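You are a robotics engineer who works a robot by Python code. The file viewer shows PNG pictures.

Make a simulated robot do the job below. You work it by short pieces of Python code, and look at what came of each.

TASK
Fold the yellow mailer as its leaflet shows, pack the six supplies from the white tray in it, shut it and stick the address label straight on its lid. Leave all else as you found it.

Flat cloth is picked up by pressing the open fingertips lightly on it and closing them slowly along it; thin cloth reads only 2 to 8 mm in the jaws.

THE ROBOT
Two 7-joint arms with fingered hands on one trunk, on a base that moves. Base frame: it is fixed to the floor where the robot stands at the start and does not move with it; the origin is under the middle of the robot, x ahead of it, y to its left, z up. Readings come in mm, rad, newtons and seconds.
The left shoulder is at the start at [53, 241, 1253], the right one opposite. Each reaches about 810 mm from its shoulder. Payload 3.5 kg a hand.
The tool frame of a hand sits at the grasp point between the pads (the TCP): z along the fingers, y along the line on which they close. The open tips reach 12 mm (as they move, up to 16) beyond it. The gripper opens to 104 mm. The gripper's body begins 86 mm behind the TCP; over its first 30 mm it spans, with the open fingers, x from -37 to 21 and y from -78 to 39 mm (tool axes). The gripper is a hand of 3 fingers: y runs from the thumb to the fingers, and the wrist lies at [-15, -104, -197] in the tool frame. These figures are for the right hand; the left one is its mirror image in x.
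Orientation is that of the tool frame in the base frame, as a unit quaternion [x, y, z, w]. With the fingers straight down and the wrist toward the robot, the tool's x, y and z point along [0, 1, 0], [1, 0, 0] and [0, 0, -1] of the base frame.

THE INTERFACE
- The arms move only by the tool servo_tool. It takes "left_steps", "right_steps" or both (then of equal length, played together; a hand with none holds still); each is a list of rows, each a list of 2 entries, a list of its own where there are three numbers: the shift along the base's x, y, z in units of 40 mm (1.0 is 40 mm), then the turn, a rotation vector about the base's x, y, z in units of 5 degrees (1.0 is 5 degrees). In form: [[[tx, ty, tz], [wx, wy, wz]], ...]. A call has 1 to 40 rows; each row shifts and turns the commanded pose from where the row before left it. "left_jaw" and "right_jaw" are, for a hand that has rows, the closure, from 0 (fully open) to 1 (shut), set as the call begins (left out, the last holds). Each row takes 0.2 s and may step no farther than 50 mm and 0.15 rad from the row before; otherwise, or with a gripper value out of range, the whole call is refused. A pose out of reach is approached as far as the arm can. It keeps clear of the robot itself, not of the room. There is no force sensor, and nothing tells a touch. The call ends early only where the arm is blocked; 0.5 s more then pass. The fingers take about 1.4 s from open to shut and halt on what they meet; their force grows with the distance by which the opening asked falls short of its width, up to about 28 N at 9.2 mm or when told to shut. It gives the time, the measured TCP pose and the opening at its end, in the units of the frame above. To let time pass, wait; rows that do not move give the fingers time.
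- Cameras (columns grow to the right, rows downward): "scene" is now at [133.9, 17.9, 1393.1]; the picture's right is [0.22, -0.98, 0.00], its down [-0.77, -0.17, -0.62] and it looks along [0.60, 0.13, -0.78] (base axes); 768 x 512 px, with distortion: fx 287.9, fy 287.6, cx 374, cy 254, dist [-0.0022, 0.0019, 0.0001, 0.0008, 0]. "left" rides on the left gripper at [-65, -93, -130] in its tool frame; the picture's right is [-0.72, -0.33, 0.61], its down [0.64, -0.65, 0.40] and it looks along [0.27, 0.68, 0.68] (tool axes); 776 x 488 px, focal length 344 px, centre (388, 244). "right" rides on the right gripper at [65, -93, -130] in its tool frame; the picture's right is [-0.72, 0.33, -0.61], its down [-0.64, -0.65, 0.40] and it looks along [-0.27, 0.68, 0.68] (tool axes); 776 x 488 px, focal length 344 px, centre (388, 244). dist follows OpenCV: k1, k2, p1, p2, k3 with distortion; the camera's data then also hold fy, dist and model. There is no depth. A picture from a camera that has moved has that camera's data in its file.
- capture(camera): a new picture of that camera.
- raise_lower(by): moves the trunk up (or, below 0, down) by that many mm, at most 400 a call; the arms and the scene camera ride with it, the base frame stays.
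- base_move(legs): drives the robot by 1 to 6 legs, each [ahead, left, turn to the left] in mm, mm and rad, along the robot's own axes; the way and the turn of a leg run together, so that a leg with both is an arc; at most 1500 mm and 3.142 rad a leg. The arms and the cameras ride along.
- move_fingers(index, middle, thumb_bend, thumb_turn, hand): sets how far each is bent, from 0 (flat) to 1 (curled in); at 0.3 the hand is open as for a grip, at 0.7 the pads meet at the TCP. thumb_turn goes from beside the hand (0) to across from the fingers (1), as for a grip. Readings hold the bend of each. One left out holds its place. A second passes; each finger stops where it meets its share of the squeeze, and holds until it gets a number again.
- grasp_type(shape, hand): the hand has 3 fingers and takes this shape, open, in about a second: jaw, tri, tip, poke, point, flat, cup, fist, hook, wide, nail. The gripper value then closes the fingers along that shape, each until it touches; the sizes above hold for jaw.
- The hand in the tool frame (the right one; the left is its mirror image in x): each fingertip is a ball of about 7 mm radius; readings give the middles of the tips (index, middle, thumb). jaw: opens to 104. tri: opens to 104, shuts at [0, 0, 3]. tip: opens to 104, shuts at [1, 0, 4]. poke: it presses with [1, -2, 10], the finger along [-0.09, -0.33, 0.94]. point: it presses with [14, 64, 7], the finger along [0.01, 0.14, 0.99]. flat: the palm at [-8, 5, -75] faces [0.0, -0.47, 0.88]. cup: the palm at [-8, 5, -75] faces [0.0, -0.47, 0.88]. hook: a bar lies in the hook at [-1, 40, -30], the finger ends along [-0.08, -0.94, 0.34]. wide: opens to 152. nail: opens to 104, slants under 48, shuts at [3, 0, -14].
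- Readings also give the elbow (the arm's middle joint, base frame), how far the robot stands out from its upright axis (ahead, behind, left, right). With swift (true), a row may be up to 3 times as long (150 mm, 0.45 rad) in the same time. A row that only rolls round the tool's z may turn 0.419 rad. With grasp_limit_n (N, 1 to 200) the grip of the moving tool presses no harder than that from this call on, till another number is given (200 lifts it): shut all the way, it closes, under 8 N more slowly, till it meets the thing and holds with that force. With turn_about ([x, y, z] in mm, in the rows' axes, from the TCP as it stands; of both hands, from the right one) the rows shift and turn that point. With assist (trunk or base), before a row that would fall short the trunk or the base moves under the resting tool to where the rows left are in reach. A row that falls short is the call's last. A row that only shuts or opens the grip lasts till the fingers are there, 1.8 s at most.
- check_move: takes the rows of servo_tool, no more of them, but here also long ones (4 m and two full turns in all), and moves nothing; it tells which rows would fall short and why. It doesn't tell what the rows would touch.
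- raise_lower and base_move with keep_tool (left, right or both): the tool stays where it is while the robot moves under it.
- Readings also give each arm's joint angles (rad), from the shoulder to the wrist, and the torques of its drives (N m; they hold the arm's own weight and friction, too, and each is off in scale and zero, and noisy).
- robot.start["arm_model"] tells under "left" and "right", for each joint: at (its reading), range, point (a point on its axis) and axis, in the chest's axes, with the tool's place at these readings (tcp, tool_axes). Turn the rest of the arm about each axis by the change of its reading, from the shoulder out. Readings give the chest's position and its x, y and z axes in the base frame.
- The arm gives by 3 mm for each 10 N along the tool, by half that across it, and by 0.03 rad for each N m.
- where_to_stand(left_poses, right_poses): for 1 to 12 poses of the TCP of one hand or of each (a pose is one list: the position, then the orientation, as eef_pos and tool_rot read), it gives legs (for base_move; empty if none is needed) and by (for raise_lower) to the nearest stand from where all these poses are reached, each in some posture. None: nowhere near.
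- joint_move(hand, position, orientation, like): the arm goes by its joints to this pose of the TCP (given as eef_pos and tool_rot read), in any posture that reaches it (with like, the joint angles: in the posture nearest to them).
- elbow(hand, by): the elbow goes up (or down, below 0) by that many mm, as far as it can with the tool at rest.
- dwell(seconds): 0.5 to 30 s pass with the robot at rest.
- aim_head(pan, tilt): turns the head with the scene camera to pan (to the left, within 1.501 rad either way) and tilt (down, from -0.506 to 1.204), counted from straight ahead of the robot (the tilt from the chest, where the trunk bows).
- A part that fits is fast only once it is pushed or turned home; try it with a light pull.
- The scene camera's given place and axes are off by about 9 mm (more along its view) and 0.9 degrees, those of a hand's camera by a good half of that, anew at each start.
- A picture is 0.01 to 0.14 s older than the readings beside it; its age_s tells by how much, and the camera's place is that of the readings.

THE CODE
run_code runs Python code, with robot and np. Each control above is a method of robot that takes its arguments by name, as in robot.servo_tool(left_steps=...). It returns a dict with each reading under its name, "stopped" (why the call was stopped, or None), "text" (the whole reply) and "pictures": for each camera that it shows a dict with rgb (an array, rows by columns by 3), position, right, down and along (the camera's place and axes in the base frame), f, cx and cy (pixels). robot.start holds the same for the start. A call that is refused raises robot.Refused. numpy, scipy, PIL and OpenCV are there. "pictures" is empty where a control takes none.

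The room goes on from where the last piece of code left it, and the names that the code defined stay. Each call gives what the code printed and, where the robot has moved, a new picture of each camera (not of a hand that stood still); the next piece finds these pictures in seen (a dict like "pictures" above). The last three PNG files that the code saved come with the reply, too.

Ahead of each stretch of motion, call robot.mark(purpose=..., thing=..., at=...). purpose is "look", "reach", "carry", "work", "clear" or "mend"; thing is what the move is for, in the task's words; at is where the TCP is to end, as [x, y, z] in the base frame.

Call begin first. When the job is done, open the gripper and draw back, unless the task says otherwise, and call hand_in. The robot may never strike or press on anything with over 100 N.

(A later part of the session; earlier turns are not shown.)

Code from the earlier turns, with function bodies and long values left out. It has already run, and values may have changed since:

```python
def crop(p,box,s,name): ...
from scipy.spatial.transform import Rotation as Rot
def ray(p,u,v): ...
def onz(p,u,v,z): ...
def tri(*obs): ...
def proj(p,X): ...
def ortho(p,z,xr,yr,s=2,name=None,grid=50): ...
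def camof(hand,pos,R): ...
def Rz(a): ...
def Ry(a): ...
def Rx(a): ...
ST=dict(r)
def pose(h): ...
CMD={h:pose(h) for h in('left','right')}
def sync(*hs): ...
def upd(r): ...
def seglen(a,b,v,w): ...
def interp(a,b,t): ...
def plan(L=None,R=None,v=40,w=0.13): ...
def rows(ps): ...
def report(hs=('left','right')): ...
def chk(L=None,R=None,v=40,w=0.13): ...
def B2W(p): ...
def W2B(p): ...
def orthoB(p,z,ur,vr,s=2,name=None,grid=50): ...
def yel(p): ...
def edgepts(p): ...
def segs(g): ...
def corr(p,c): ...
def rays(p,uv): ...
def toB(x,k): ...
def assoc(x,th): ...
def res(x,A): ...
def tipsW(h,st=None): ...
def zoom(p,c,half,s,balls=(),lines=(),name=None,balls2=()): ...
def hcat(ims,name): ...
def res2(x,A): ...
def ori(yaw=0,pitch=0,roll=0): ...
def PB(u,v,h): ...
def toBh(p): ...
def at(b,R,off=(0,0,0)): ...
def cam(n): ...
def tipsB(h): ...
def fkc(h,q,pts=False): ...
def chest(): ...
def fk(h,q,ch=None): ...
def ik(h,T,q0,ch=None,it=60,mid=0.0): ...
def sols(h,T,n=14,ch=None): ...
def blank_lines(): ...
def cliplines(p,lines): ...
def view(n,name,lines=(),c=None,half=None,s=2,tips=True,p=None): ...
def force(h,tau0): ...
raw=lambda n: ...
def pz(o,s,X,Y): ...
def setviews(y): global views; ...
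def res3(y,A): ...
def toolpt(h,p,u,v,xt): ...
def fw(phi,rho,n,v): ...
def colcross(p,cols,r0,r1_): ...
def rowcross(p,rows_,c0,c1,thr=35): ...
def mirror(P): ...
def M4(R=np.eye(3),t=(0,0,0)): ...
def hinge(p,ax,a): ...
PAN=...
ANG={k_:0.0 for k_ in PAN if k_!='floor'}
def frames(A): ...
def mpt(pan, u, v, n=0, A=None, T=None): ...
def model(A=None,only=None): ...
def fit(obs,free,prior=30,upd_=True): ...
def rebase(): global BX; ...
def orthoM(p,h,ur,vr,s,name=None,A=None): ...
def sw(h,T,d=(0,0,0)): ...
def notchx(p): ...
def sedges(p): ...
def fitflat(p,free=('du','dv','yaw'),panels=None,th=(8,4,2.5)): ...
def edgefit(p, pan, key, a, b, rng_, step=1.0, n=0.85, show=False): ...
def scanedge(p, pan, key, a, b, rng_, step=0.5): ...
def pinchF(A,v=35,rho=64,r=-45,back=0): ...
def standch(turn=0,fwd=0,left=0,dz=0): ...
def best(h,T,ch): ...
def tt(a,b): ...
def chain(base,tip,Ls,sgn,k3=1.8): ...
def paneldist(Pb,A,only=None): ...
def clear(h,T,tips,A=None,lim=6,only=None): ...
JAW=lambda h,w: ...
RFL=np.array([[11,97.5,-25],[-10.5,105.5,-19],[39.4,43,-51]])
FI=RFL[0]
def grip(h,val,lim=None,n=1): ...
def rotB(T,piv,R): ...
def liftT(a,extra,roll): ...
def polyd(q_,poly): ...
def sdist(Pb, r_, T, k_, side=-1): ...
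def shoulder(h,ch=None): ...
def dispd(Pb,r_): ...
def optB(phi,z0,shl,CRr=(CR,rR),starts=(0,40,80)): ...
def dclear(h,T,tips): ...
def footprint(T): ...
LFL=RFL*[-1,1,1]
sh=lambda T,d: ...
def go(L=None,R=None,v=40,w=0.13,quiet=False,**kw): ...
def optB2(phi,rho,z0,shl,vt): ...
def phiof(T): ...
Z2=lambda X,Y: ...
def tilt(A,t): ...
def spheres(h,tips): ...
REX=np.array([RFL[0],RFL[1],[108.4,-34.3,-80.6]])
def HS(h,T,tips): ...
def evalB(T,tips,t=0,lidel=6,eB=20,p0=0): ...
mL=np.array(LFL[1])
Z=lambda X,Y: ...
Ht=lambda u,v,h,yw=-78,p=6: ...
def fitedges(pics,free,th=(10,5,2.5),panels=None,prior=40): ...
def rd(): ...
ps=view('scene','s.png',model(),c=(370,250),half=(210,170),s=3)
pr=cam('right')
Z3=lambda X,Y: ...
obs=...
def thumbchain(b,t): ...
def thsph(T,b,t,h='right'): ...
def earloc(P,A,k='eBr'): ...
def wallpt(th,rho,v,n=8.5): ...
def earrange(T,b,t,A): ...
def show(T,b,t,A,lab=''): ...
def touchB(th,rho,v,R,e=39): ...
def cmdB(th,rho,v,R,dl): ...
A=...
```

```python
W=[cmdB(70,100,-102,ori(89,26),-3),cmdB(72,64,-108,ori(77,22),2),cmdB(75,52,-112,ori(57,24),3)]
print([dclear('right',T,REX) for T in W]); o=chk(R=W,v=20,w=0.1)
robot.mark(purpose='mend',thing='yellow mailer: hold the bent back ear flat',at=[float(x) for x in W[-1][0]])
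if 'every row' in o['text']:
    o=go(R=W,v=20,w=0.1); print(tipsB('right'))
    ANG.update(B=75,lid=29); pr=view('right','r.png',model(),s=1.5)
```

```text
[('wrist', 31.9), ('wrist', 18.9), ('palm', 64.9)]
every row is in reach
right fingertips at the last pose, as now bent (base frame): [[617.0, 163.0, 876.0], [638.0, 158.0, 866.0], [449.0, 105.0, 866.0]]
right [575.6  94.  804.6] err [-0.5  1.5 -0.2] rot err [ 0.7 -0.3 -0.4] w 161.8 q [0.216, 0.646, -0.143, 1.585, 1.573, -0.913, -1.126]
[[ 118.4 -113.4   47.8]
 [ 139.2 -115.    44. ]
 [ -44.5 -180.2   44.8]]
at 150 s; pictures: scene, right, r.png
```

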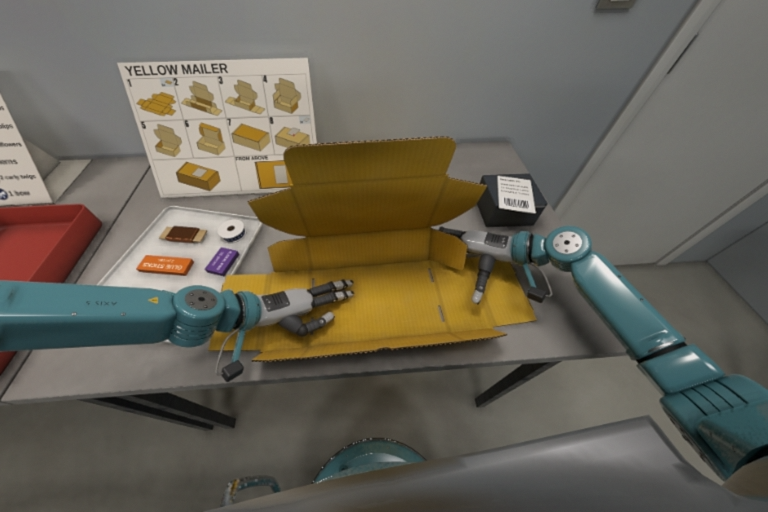

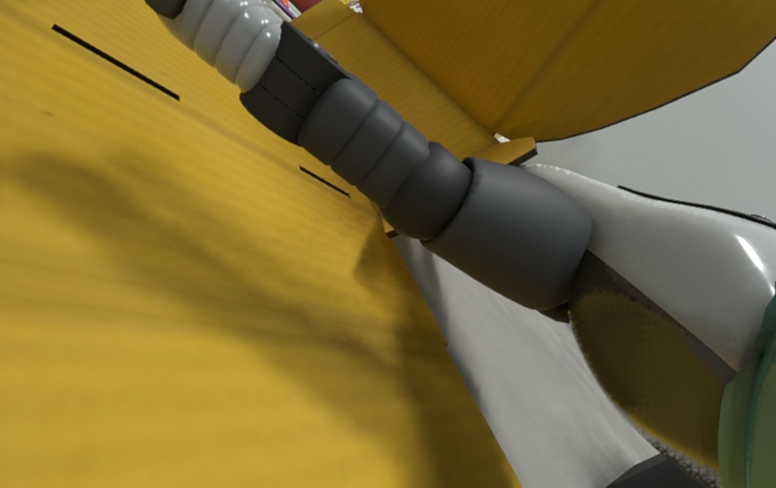

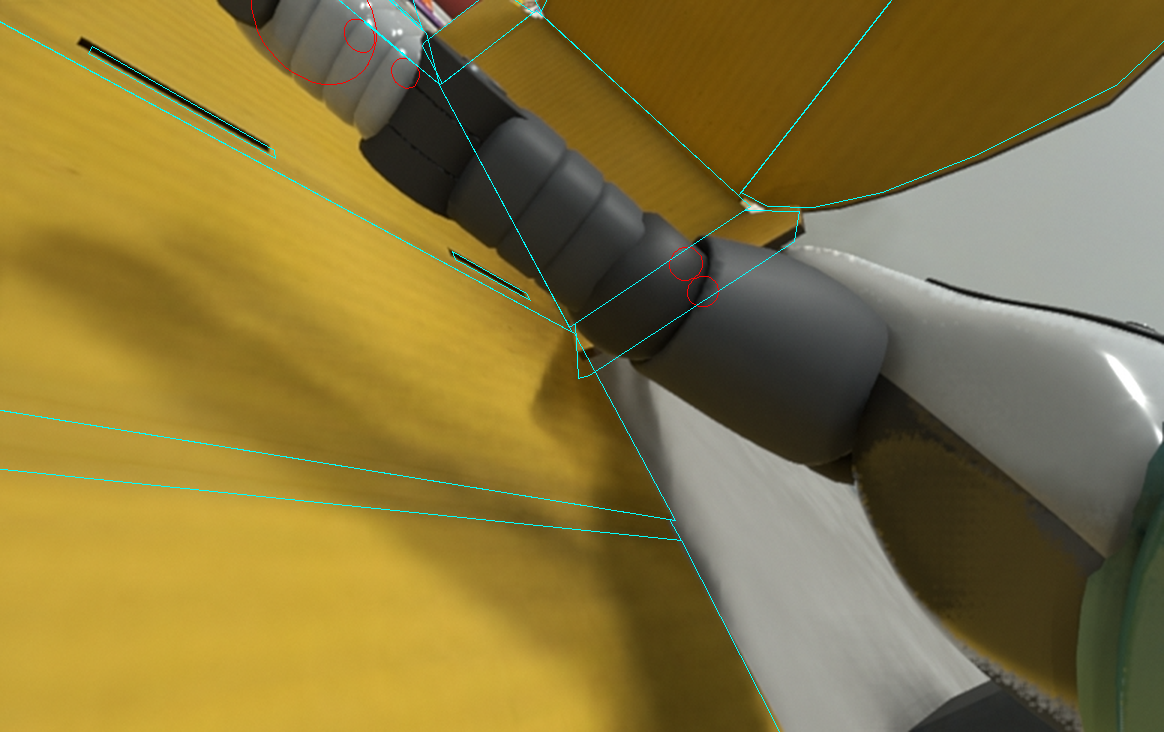

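```python
upd(robot.move_fingers(thumb_bend=1,thumb_turn=0.42,hand='right')); print(ST['right_bend'],ST['right_fingertips'],tipsB('right'))
ps=view('scene','s.png',model(),c=(440,260),half=(100,70),s=6)
```

```text
[0.05, 0.0, 0.98, 0.31] [[12.9, 91.0, -18.6], [-10.3, 105.4, -18.7], [38.5, 33.5, -39.4]] [[ 113.3 -113.7   38.8]
 [ 139.8 -115.7   44.9]
 [  58.3 -150.4   33.4]]
at 152 s; pictures: scene, right, s.png
```

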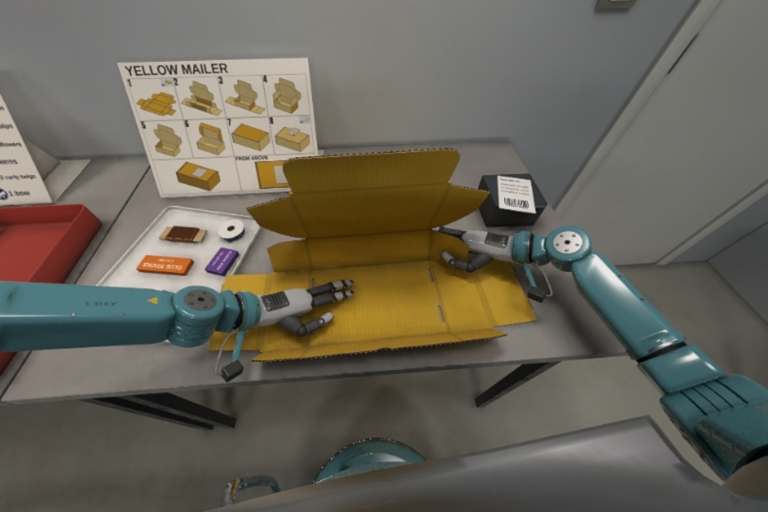

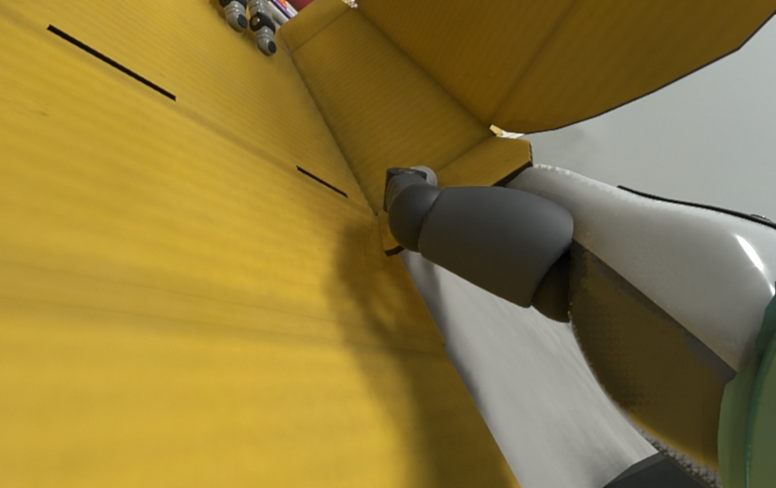

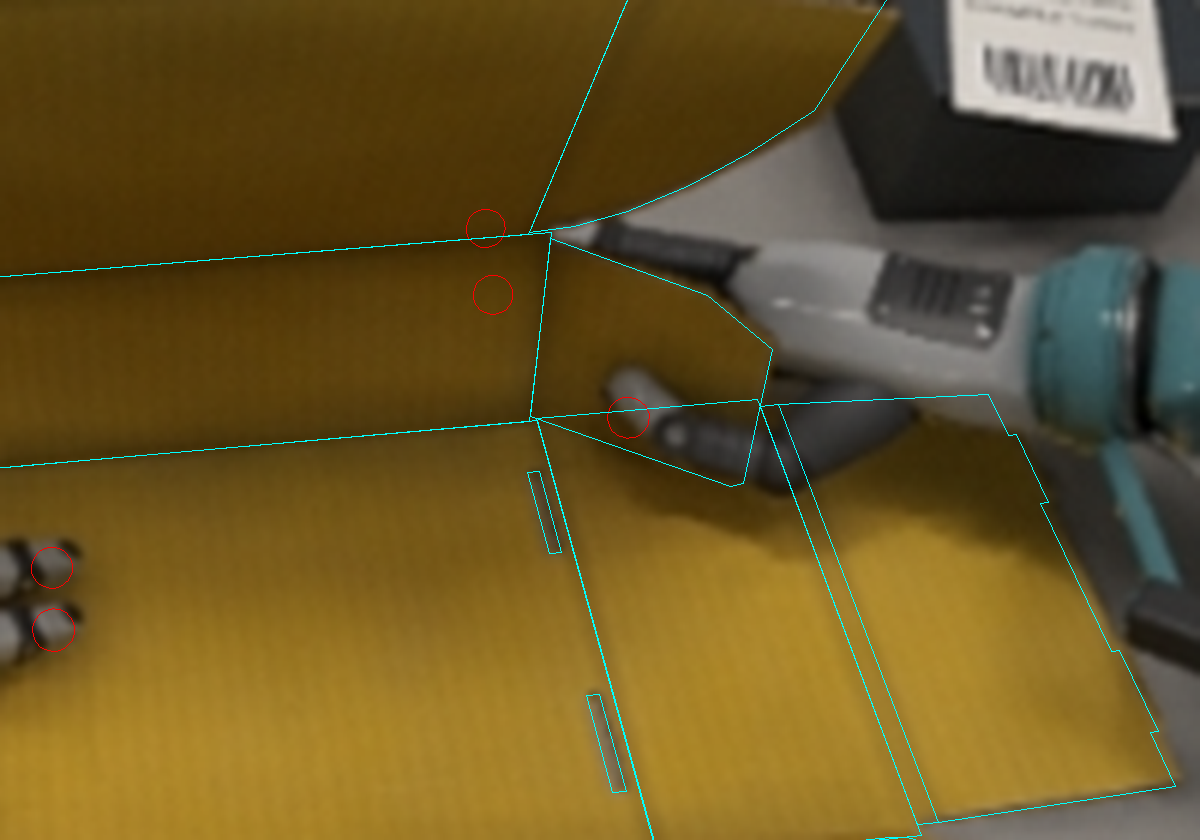

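```python
W=[cmdB(78,55,-112,ori(72,22),6),cmdB(84,62,-112,ori(87,20),9),cmdB(92,66,-112,ori(96,18),11),cmdB(106,70,-112,ori(97,17),12)]
Lh=at((34.5,50.5,-16),ori(-64,10),mL)
o=chk(L=[Lh],R=W,v=12,w=0.08)
robot.mark(purpose='work',thing='yellow mailer: crease the back wall',at=[float(x) for x in W[-1][0]])
if 'every row' in o['text']:
    o=go(L=[Lh],R=W,v=12,w=0.08); print(tipsB('right'),tipsB('left'),ST['right_bend'])
    ANG.update(B=106,lid=29,eBr=5); pr=view('right','r.png',model(),s=1.5); ps=view('scene','s.png',model(),c=(370,270),half=(210,170),s=3); pl=view('left','l.png',model(),s=1.5)
```

```text
every row is in reach
left fingertips at the last pose, as now bent (base frame): [[517.0, 332.0, 810.0], [542.0, 329.0, 808.0], [471.0, 375.0, 826.0]]
right fingertips at the last pose, as now bent (base frame): [[557.0, 165.0, 885.0], [580.0, 178.0, 886.0], [539.0, 104.0, 891.0]]
left [498.8 417.9 780.5] err [ 3.4 -1.  11.8] rot err [-3.5 -1.8  0.1] w 50.9 q [1.482, 0.698, -2.203, 1.848, -0.29, -0.148, 1.51]
right [573.2  81.7 834.4] err [-0.4  0.9 -1.9] rot err [ 0.7  0.2 -0.6] w 54.9 q [0.733, 0.627, -0.391, 1.117, 1.681, -1.599, -1.569]
[[  67.5 -111.6   65.5]
 [  82.1  -98.9   64.6]
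 [  39.  -175.5   75.3]] [[ 11.9  51.8   5. ]
 [ 36.3  51.1   4.7]
 [-38.1  91.8  16.5]] [0.0, 0.0, 1.0, 0.03]
at 155 s; pictures: scene, right, r.png, s.png, l.png
```

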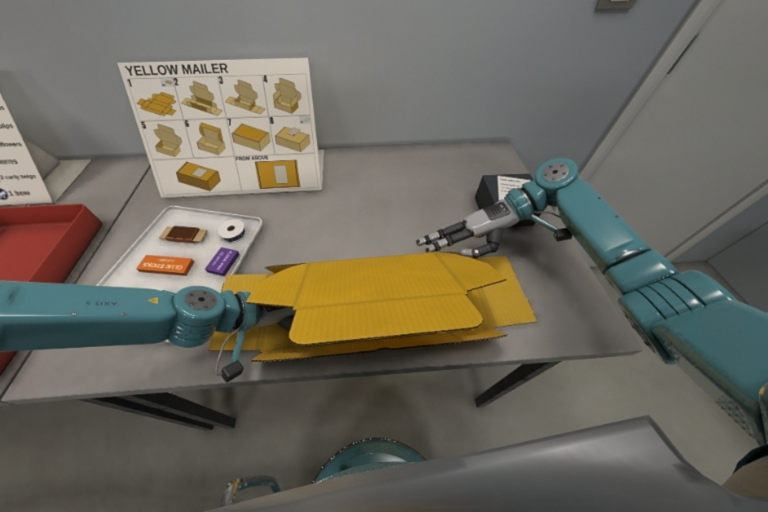

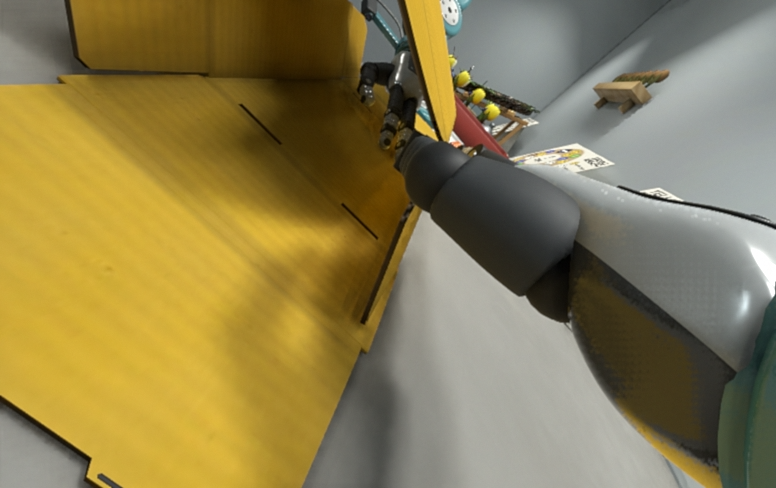

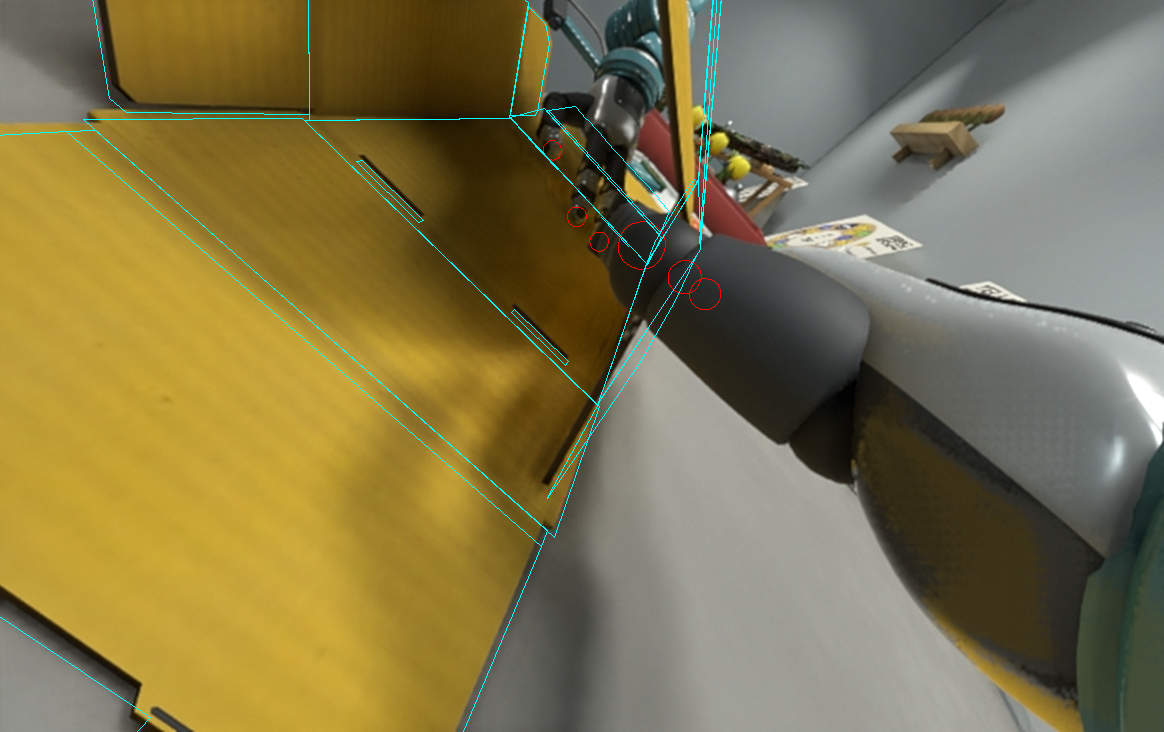

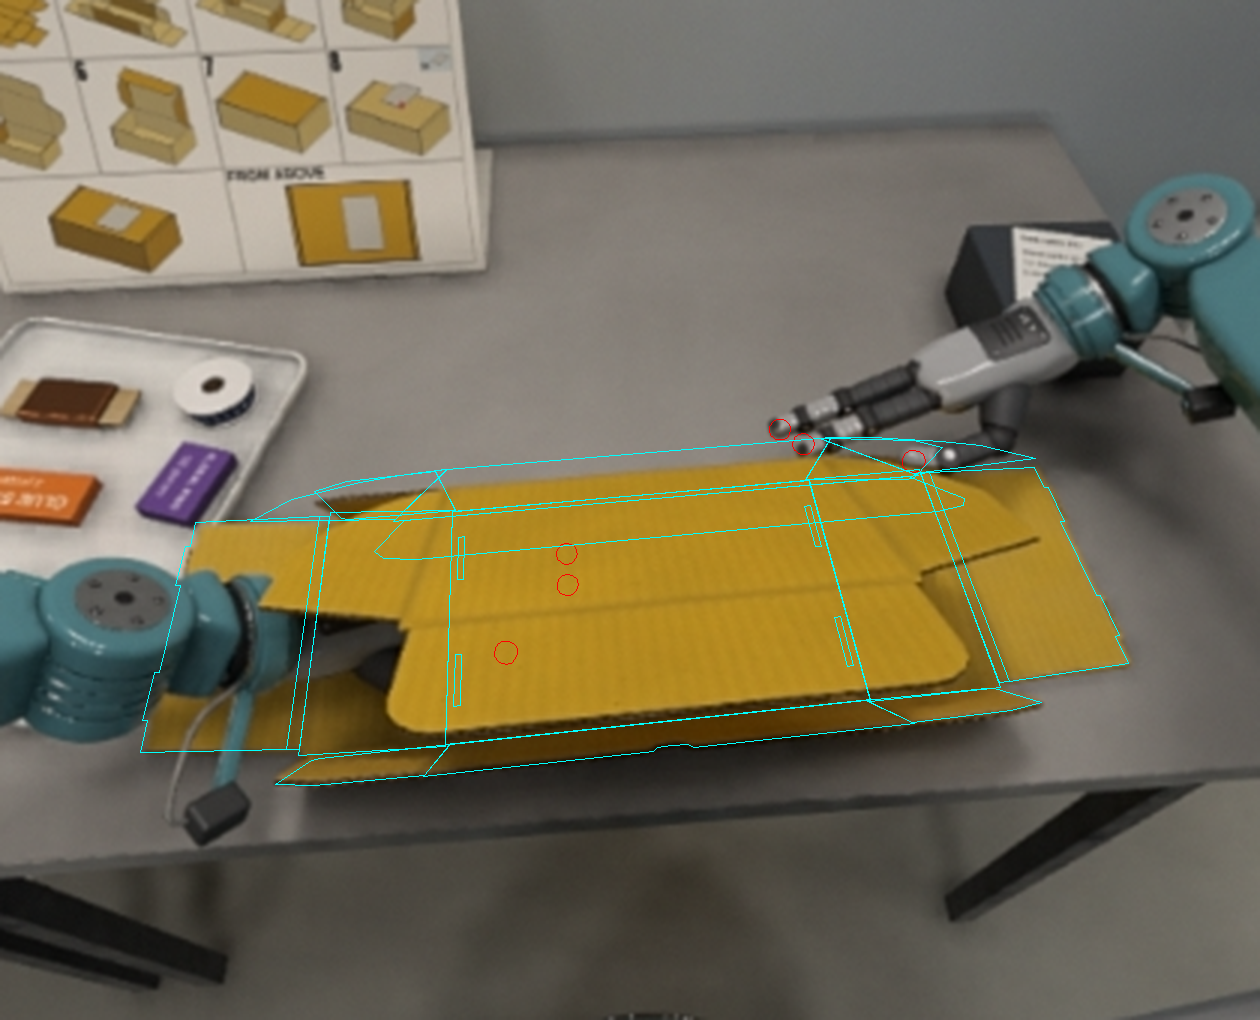

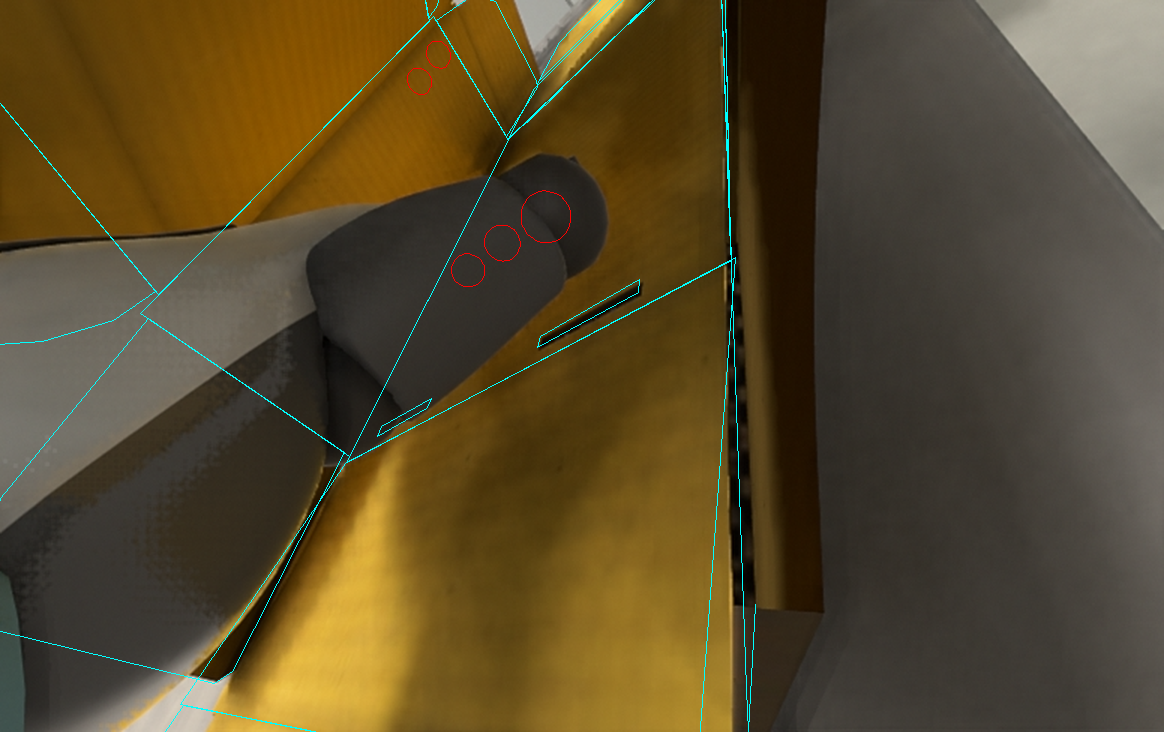

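```python
Z3=lambda X,Y:np.array(pz((160,100),3,X,Y))
obs=[(ps,Z3(259,605),('Wl',300,193.5)),(ps,Z3(1042,539),('Wr',300,-193.5)),(ps,Z3(400,628),('lid',332,120)),(ps,Z3(920,582),('lid',332,-120)),(ps,Z3(315,502),('eBl',149,208)),(ps,Z3(422,733),('tuck',409,96)),(ps,Z3(935,683),('tuck',409,-96)),(ps,Z3(440,487),('lid',168,120)),(ps,Z3(830,455),('lid',168,-120))]
ANG.update(B=113,lid=38); fit(obs,['B','lid','Wl'],prior=30)
print(toBh((CMD['right'][0]+CMD['right'][1]@FI)[None]).round())
W=[at((45,-108,67),ori(95,16,4),FI),at((41,-105,57),ori(94,15,6),FI),at((41,-104,45),ori(93,15,6),FI)]
robot.mark(purpose='work',thing='yellow mailer: crease the back wall',at=[float(x) for x in W[-1][0]])
upd(robot.move_fingers(thumb_bend=0.2,thumb_turn=0,hand='right'))
o=go(R=W,v=10,w=0.08); print(tipsB('right'),tipsB('left'),ST['right_bend'])
ANG.update(B=132,lid=25,eBr=2); pr=view('right','r.png',model(),s=1.5); ps=view('scene','s.png',model(),c=(370,290),half=(210,150),s=3); pl=view('left','l.png',model(),s=1.5)
```

```text
{'B': 114.1, 'lid': 34.5, 'Wl': -1.2} res [0.5 1.7 1.8 1.1 1.  5.1 1.7 2.6 2.5]
[[  60. -112.   67.]]
right [547.5  89.3 816.6] err [0.6 1.7 0.3] rot err [ 1.1 -0.1 -0.5] w 169.1 q [0.656, 0.641, -0.396, 1.197, 1.667, -1.573, -1.459]
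[[  55.8  -98.2   58.3]
 [  63.6  -90.9   42. ]
 [ -41.9 -255.    77. ]] [[  8.6  49.9   7.6]
 [ 35.   49.    5.4]
 [-42.   92.4  15.5]] [0.0, 0.0, 0.23, 0.01]
at 158 s; pictures: scene, right, r.png, s.png, l.png
```

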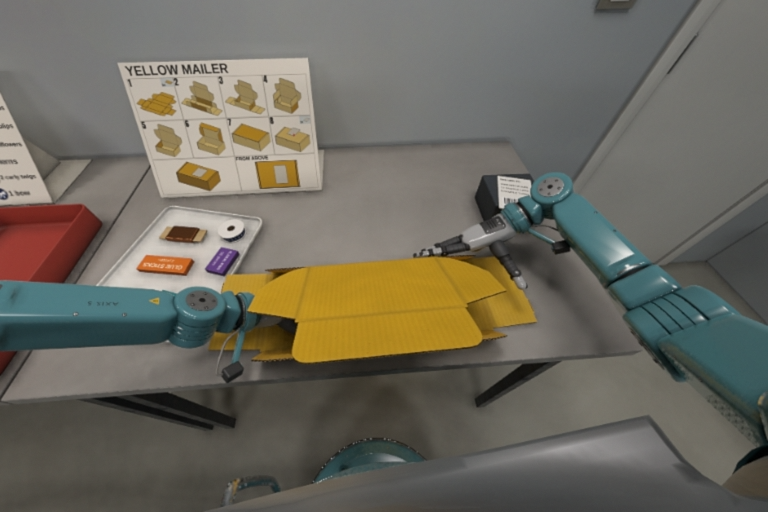

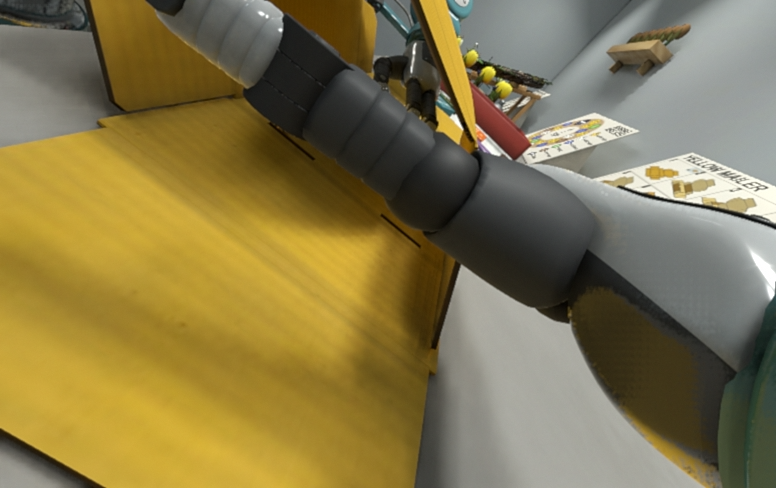

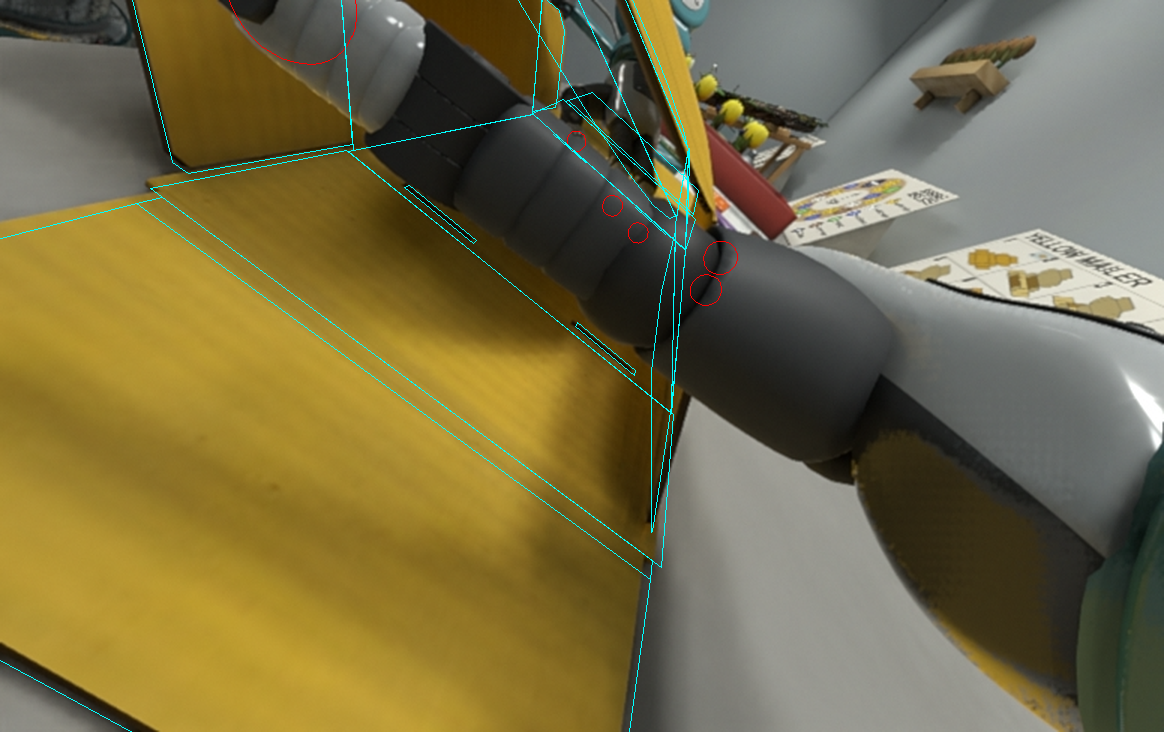

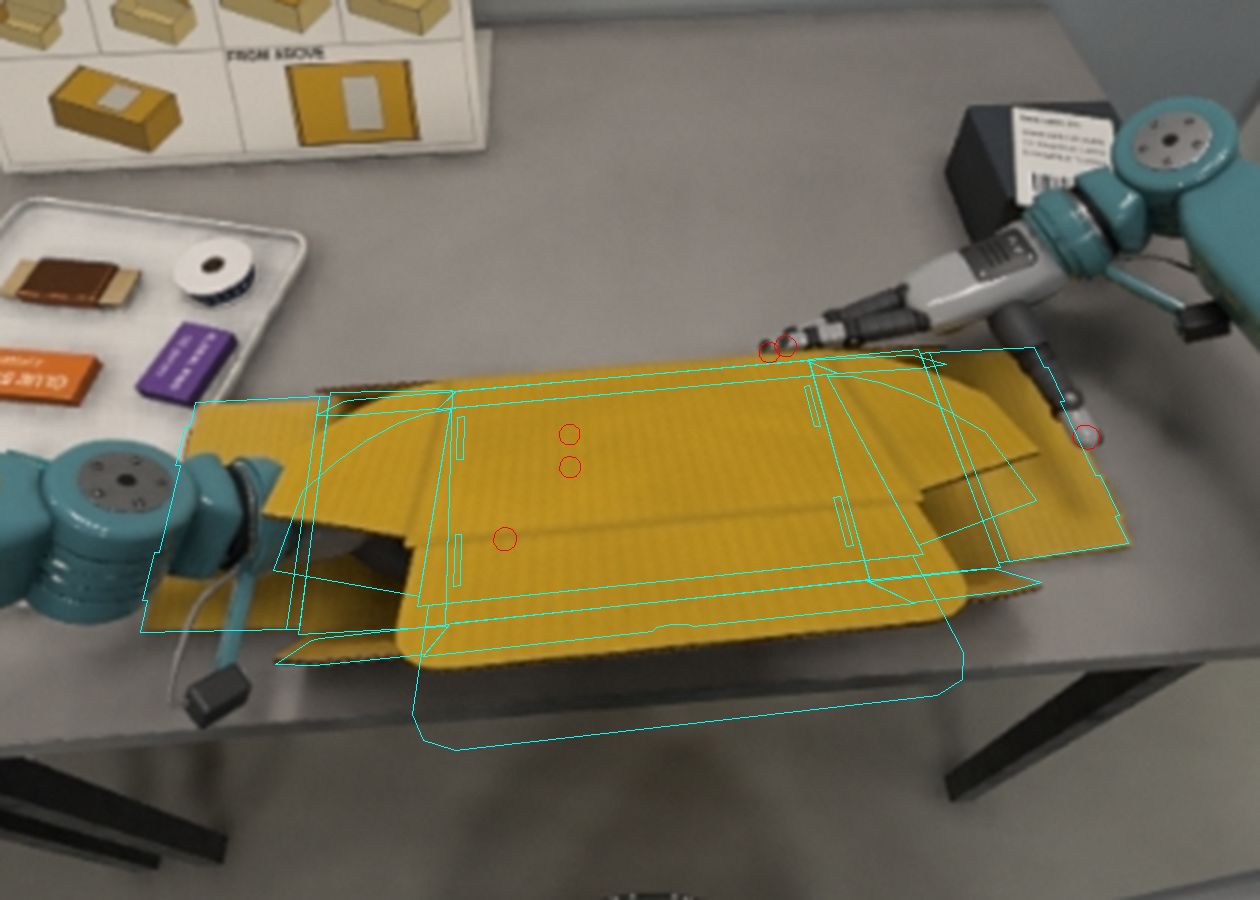

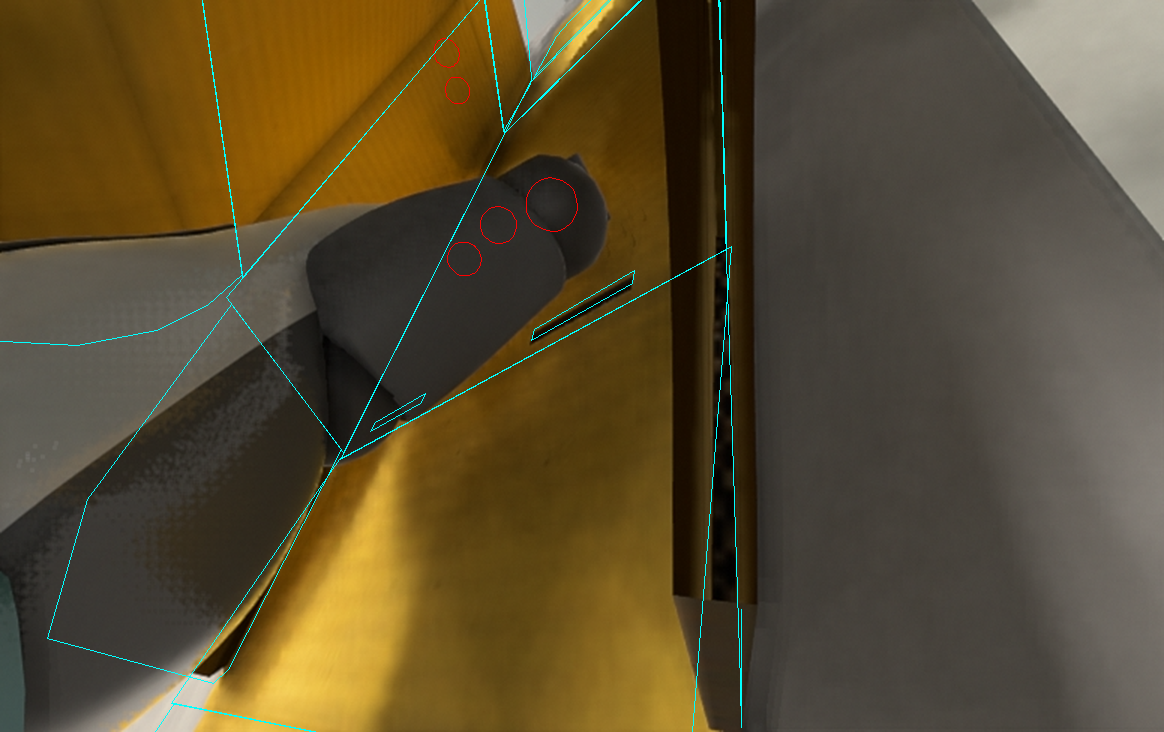

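```python
W=[at((28,-104,45),ori(93,15,10),FI),at((25,-104,36),ori(93,15,12),FI)]
o=go(R=W,v=8,w=0.08); print(tipsB('right'),tipsB('left'),ST['right_bend'])
def thfrom(t): 
    d=np.array([t[0]-83,t[2]-0.85]); r=np.linalg.norm(d); return round(np.degrees(np.arctan2(d[1],d[0])+np.arcsin(8.2/r)),1),round(r)
print([thfrom(t) for t in tipsB('right')[:2]])
ANG.update(B=132,lid=20,eBr=2); ps=view('scene','s.png',model(),c=(370,290),half=(210,150),s=3); pl=view('left','l.png',model(),s=1.5)
```

```text
right [527.5  88.5 810.1] err [-0.7 -0.4  3.5] rot err [ 1.5 -0.1 -1. ] w 164.0 q [0.665, 0.628, -0.421, 1.143, 1.684, -1.635, -1.431]
[[  31.2 -104.2   44.6]
 [  46.   -93.2   35.3]
 [ -51.7 -259.2   79.5]] [[  6.9  49.7   6.1]
 [ 32.   48.3   5.6]
 [-45.1  91.3  16. ]] [0.0, 0.0, 0.23, 0.02]
[(np.float64(146.8), 68), (np.float64(146.4), 51)]
at 160 s; pictures: scene, right, s.png, l.png
```

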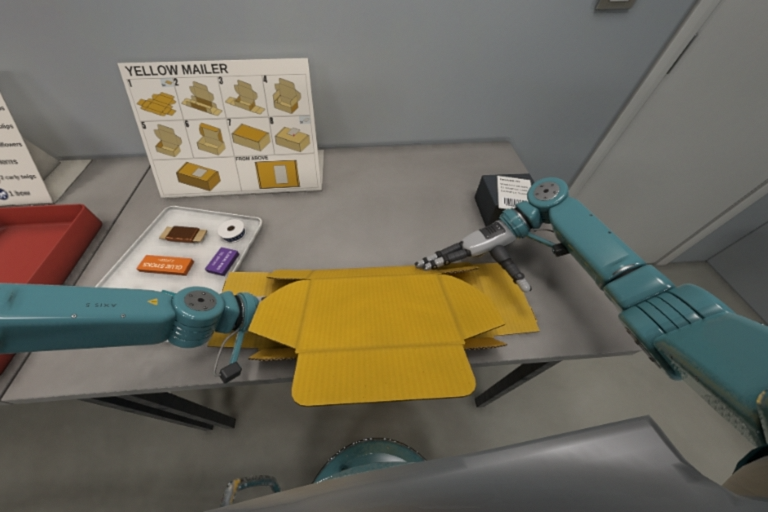

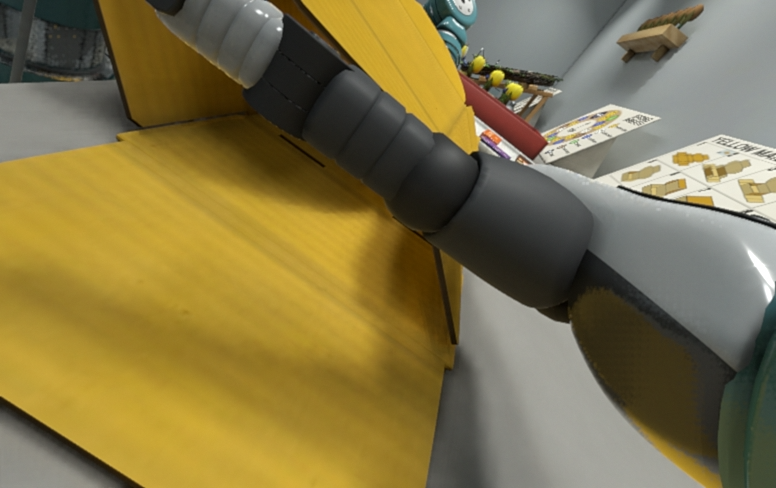

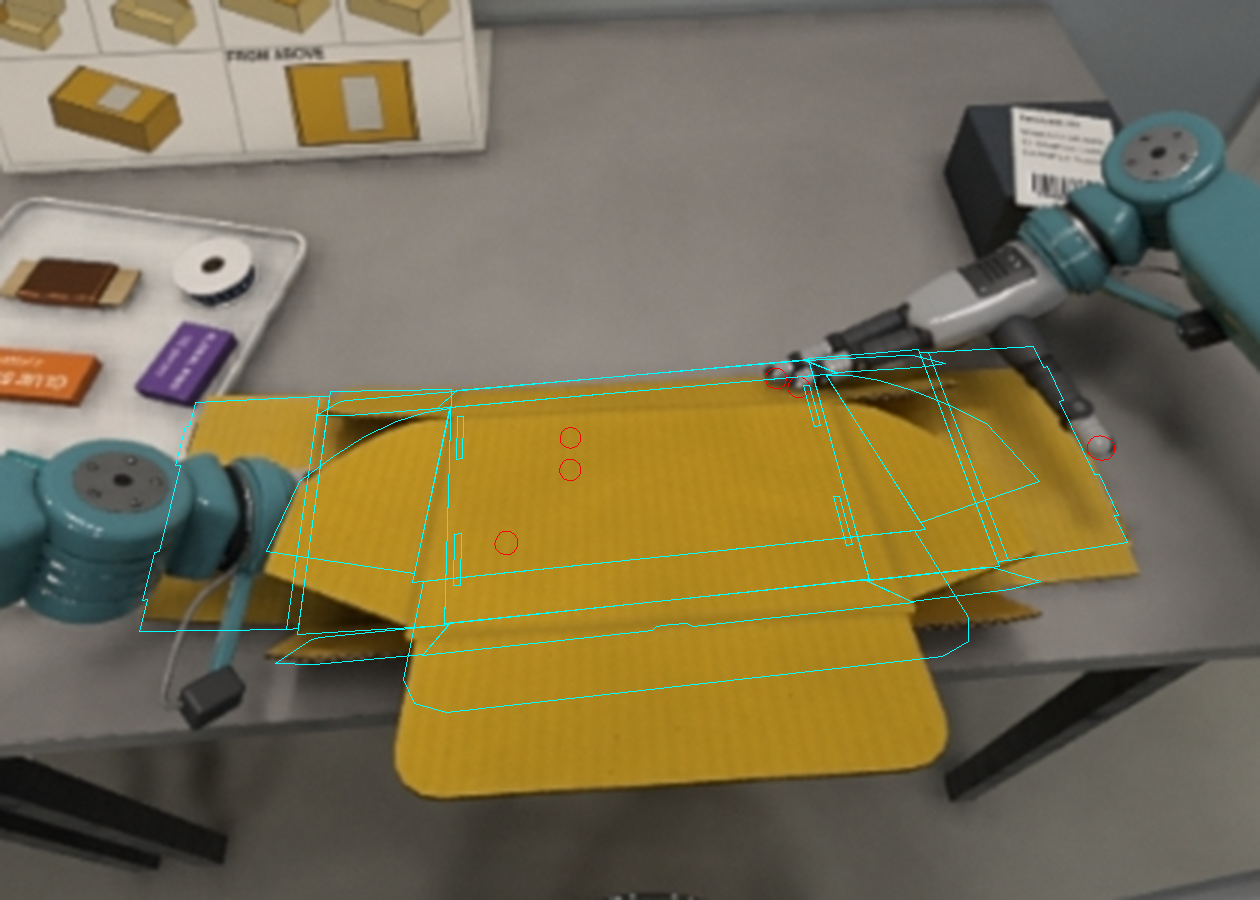

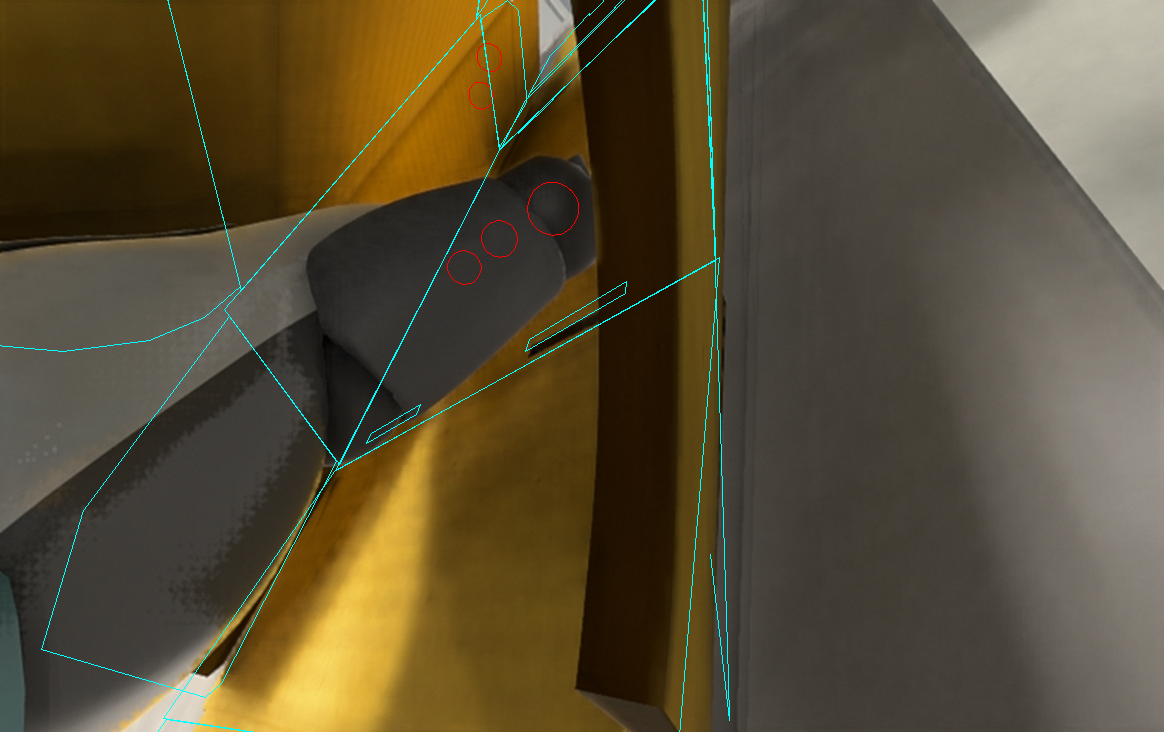

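```python
Z3=lambda X,Y:np.array(pz((160,140),3,X,Y))
obs=[(ps,Z3(265,572),('Wl',300,193.5)),(ps,Z3(1037,550),('Wr',300,-193.5)),(ps,Z3(405,634),('lid',332,120)),(ps,Z3(915,605),('lid',332,-120)),(ps,Z3(325,413),('eBl',149,208)),(ps,Z3(432,799),('tuck',409,96)),(ps,Z3(912,769),('tuck',409,-96)),
(ps,Z3(1139,574),('Ir',-79,-302)),(ps,Z3(140,618),('Il',-79,302)),(ps,Z3(264,656),('eFl',-149,208)),(ps,Z3(1043,615),('eFr',-149,-208)),(ps,Z3(957,383),('eBr',149,-208)),(ps,Z3(201,393),('Il',79,302))]
ANG.update(B=137,lid=25,Wl=-30,yaw=-3); fit(obs,['du','dv','yaw','B','lid','Wl','Wr','F','Sl'],prior=30)
LX=[at((33,50,10),ori(-64,12),mL),at((28,80,14),ori(-66,14),mL),at((10,130,20),ori(-70,14),mL),at((-8,195,35),ori(-76,12),mL),at((-8,250,65),ori(-82,8),mL)]
for T in LX: print(clear('left',T,LFL,ANG,lim=6),sw('left',T)[0])
print(tipsB('right'), mpt('B',85,-100), mpt('B',168,-100))
```

```text
{'du': -9.4, 'dv': 0.6, 'yaw': -2.9, 'B': 133.2, 'lid': 29.1, 'Wl': -9.8, 'Wr': 0.2, 'F': 60.7, 'Sl': 7.2} res [0.4 0.9 1.2 0.9 1.5 1.6 0.7 1.6 1.1 0.3 0.4 1.9 1.3]
{'floor': ('mid3', 1.0), 'B': ('mid1', 5.4), 'lid': ('palm', -0.4), 'Wl': ('palm', -11.7), 'table': ('mid3', 2.7)} 388
{'floor': ('mid3', 5.0), 'Wl': ('palm', 0.2)} 393
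{} 395
{} 408
{} 428
[[  31.2 -104.2   44.6]
 [  46.   -93.2   35.3]
 [ -51.7 -259.2   79.5]] [  69.74 -102.71    0.85] [ 13.49 -99.85  60.9 ]
at 160 s; pictures: none, as the robot has not moved
```

```python
robot.mark(purpose='clear',thing='yellow mailer: left hand out from under the lid',at=[float(x) for x in LX[-1][0]])
o=go(L=LX,R=[at((24,-104,30),ori(93,15,11),FI),at((22,-104,26),ori(92,15,10),FI)],v=[14,16,26,36,36],w=0.08); print(tipsB('right'),tipsB('left'))
ANG.update(B=143,Wl=0); ps=view('scene','s.png',model(),c=(370,290),half=(210,150),s=3); pl=view('left','l.png',model(),s=1.5)
```

```text
left [493.9 631.3 852.3] err [-1.9 -1.1 -0.9] rot err [-0.4  0.3  0.1] w 50.9 q [1.726, 1.189, -2.175, 1.696, -0.634, 0.773, 1.492]
right [524.9  90.3 796.5] err [ 0.3  1.4 -0.3] rot err [ 0.8 -0.3 -0.1] w 159.5 q [0.611, 0.642, -0.407, 1.196, 1.669, -1.581, -1.449]
[[  21.1 -104.6   26.2]
 [  42.   -92.2   18.9]
 [ -58.6 -255.5   63.3]] [[-31.7 256.1  68.5]
 [ -8.9 249.2  65.5]
 [-67.6 308.5  86.2]]
at 163 s; pictures: scene, right, left, s.png, l.png
```

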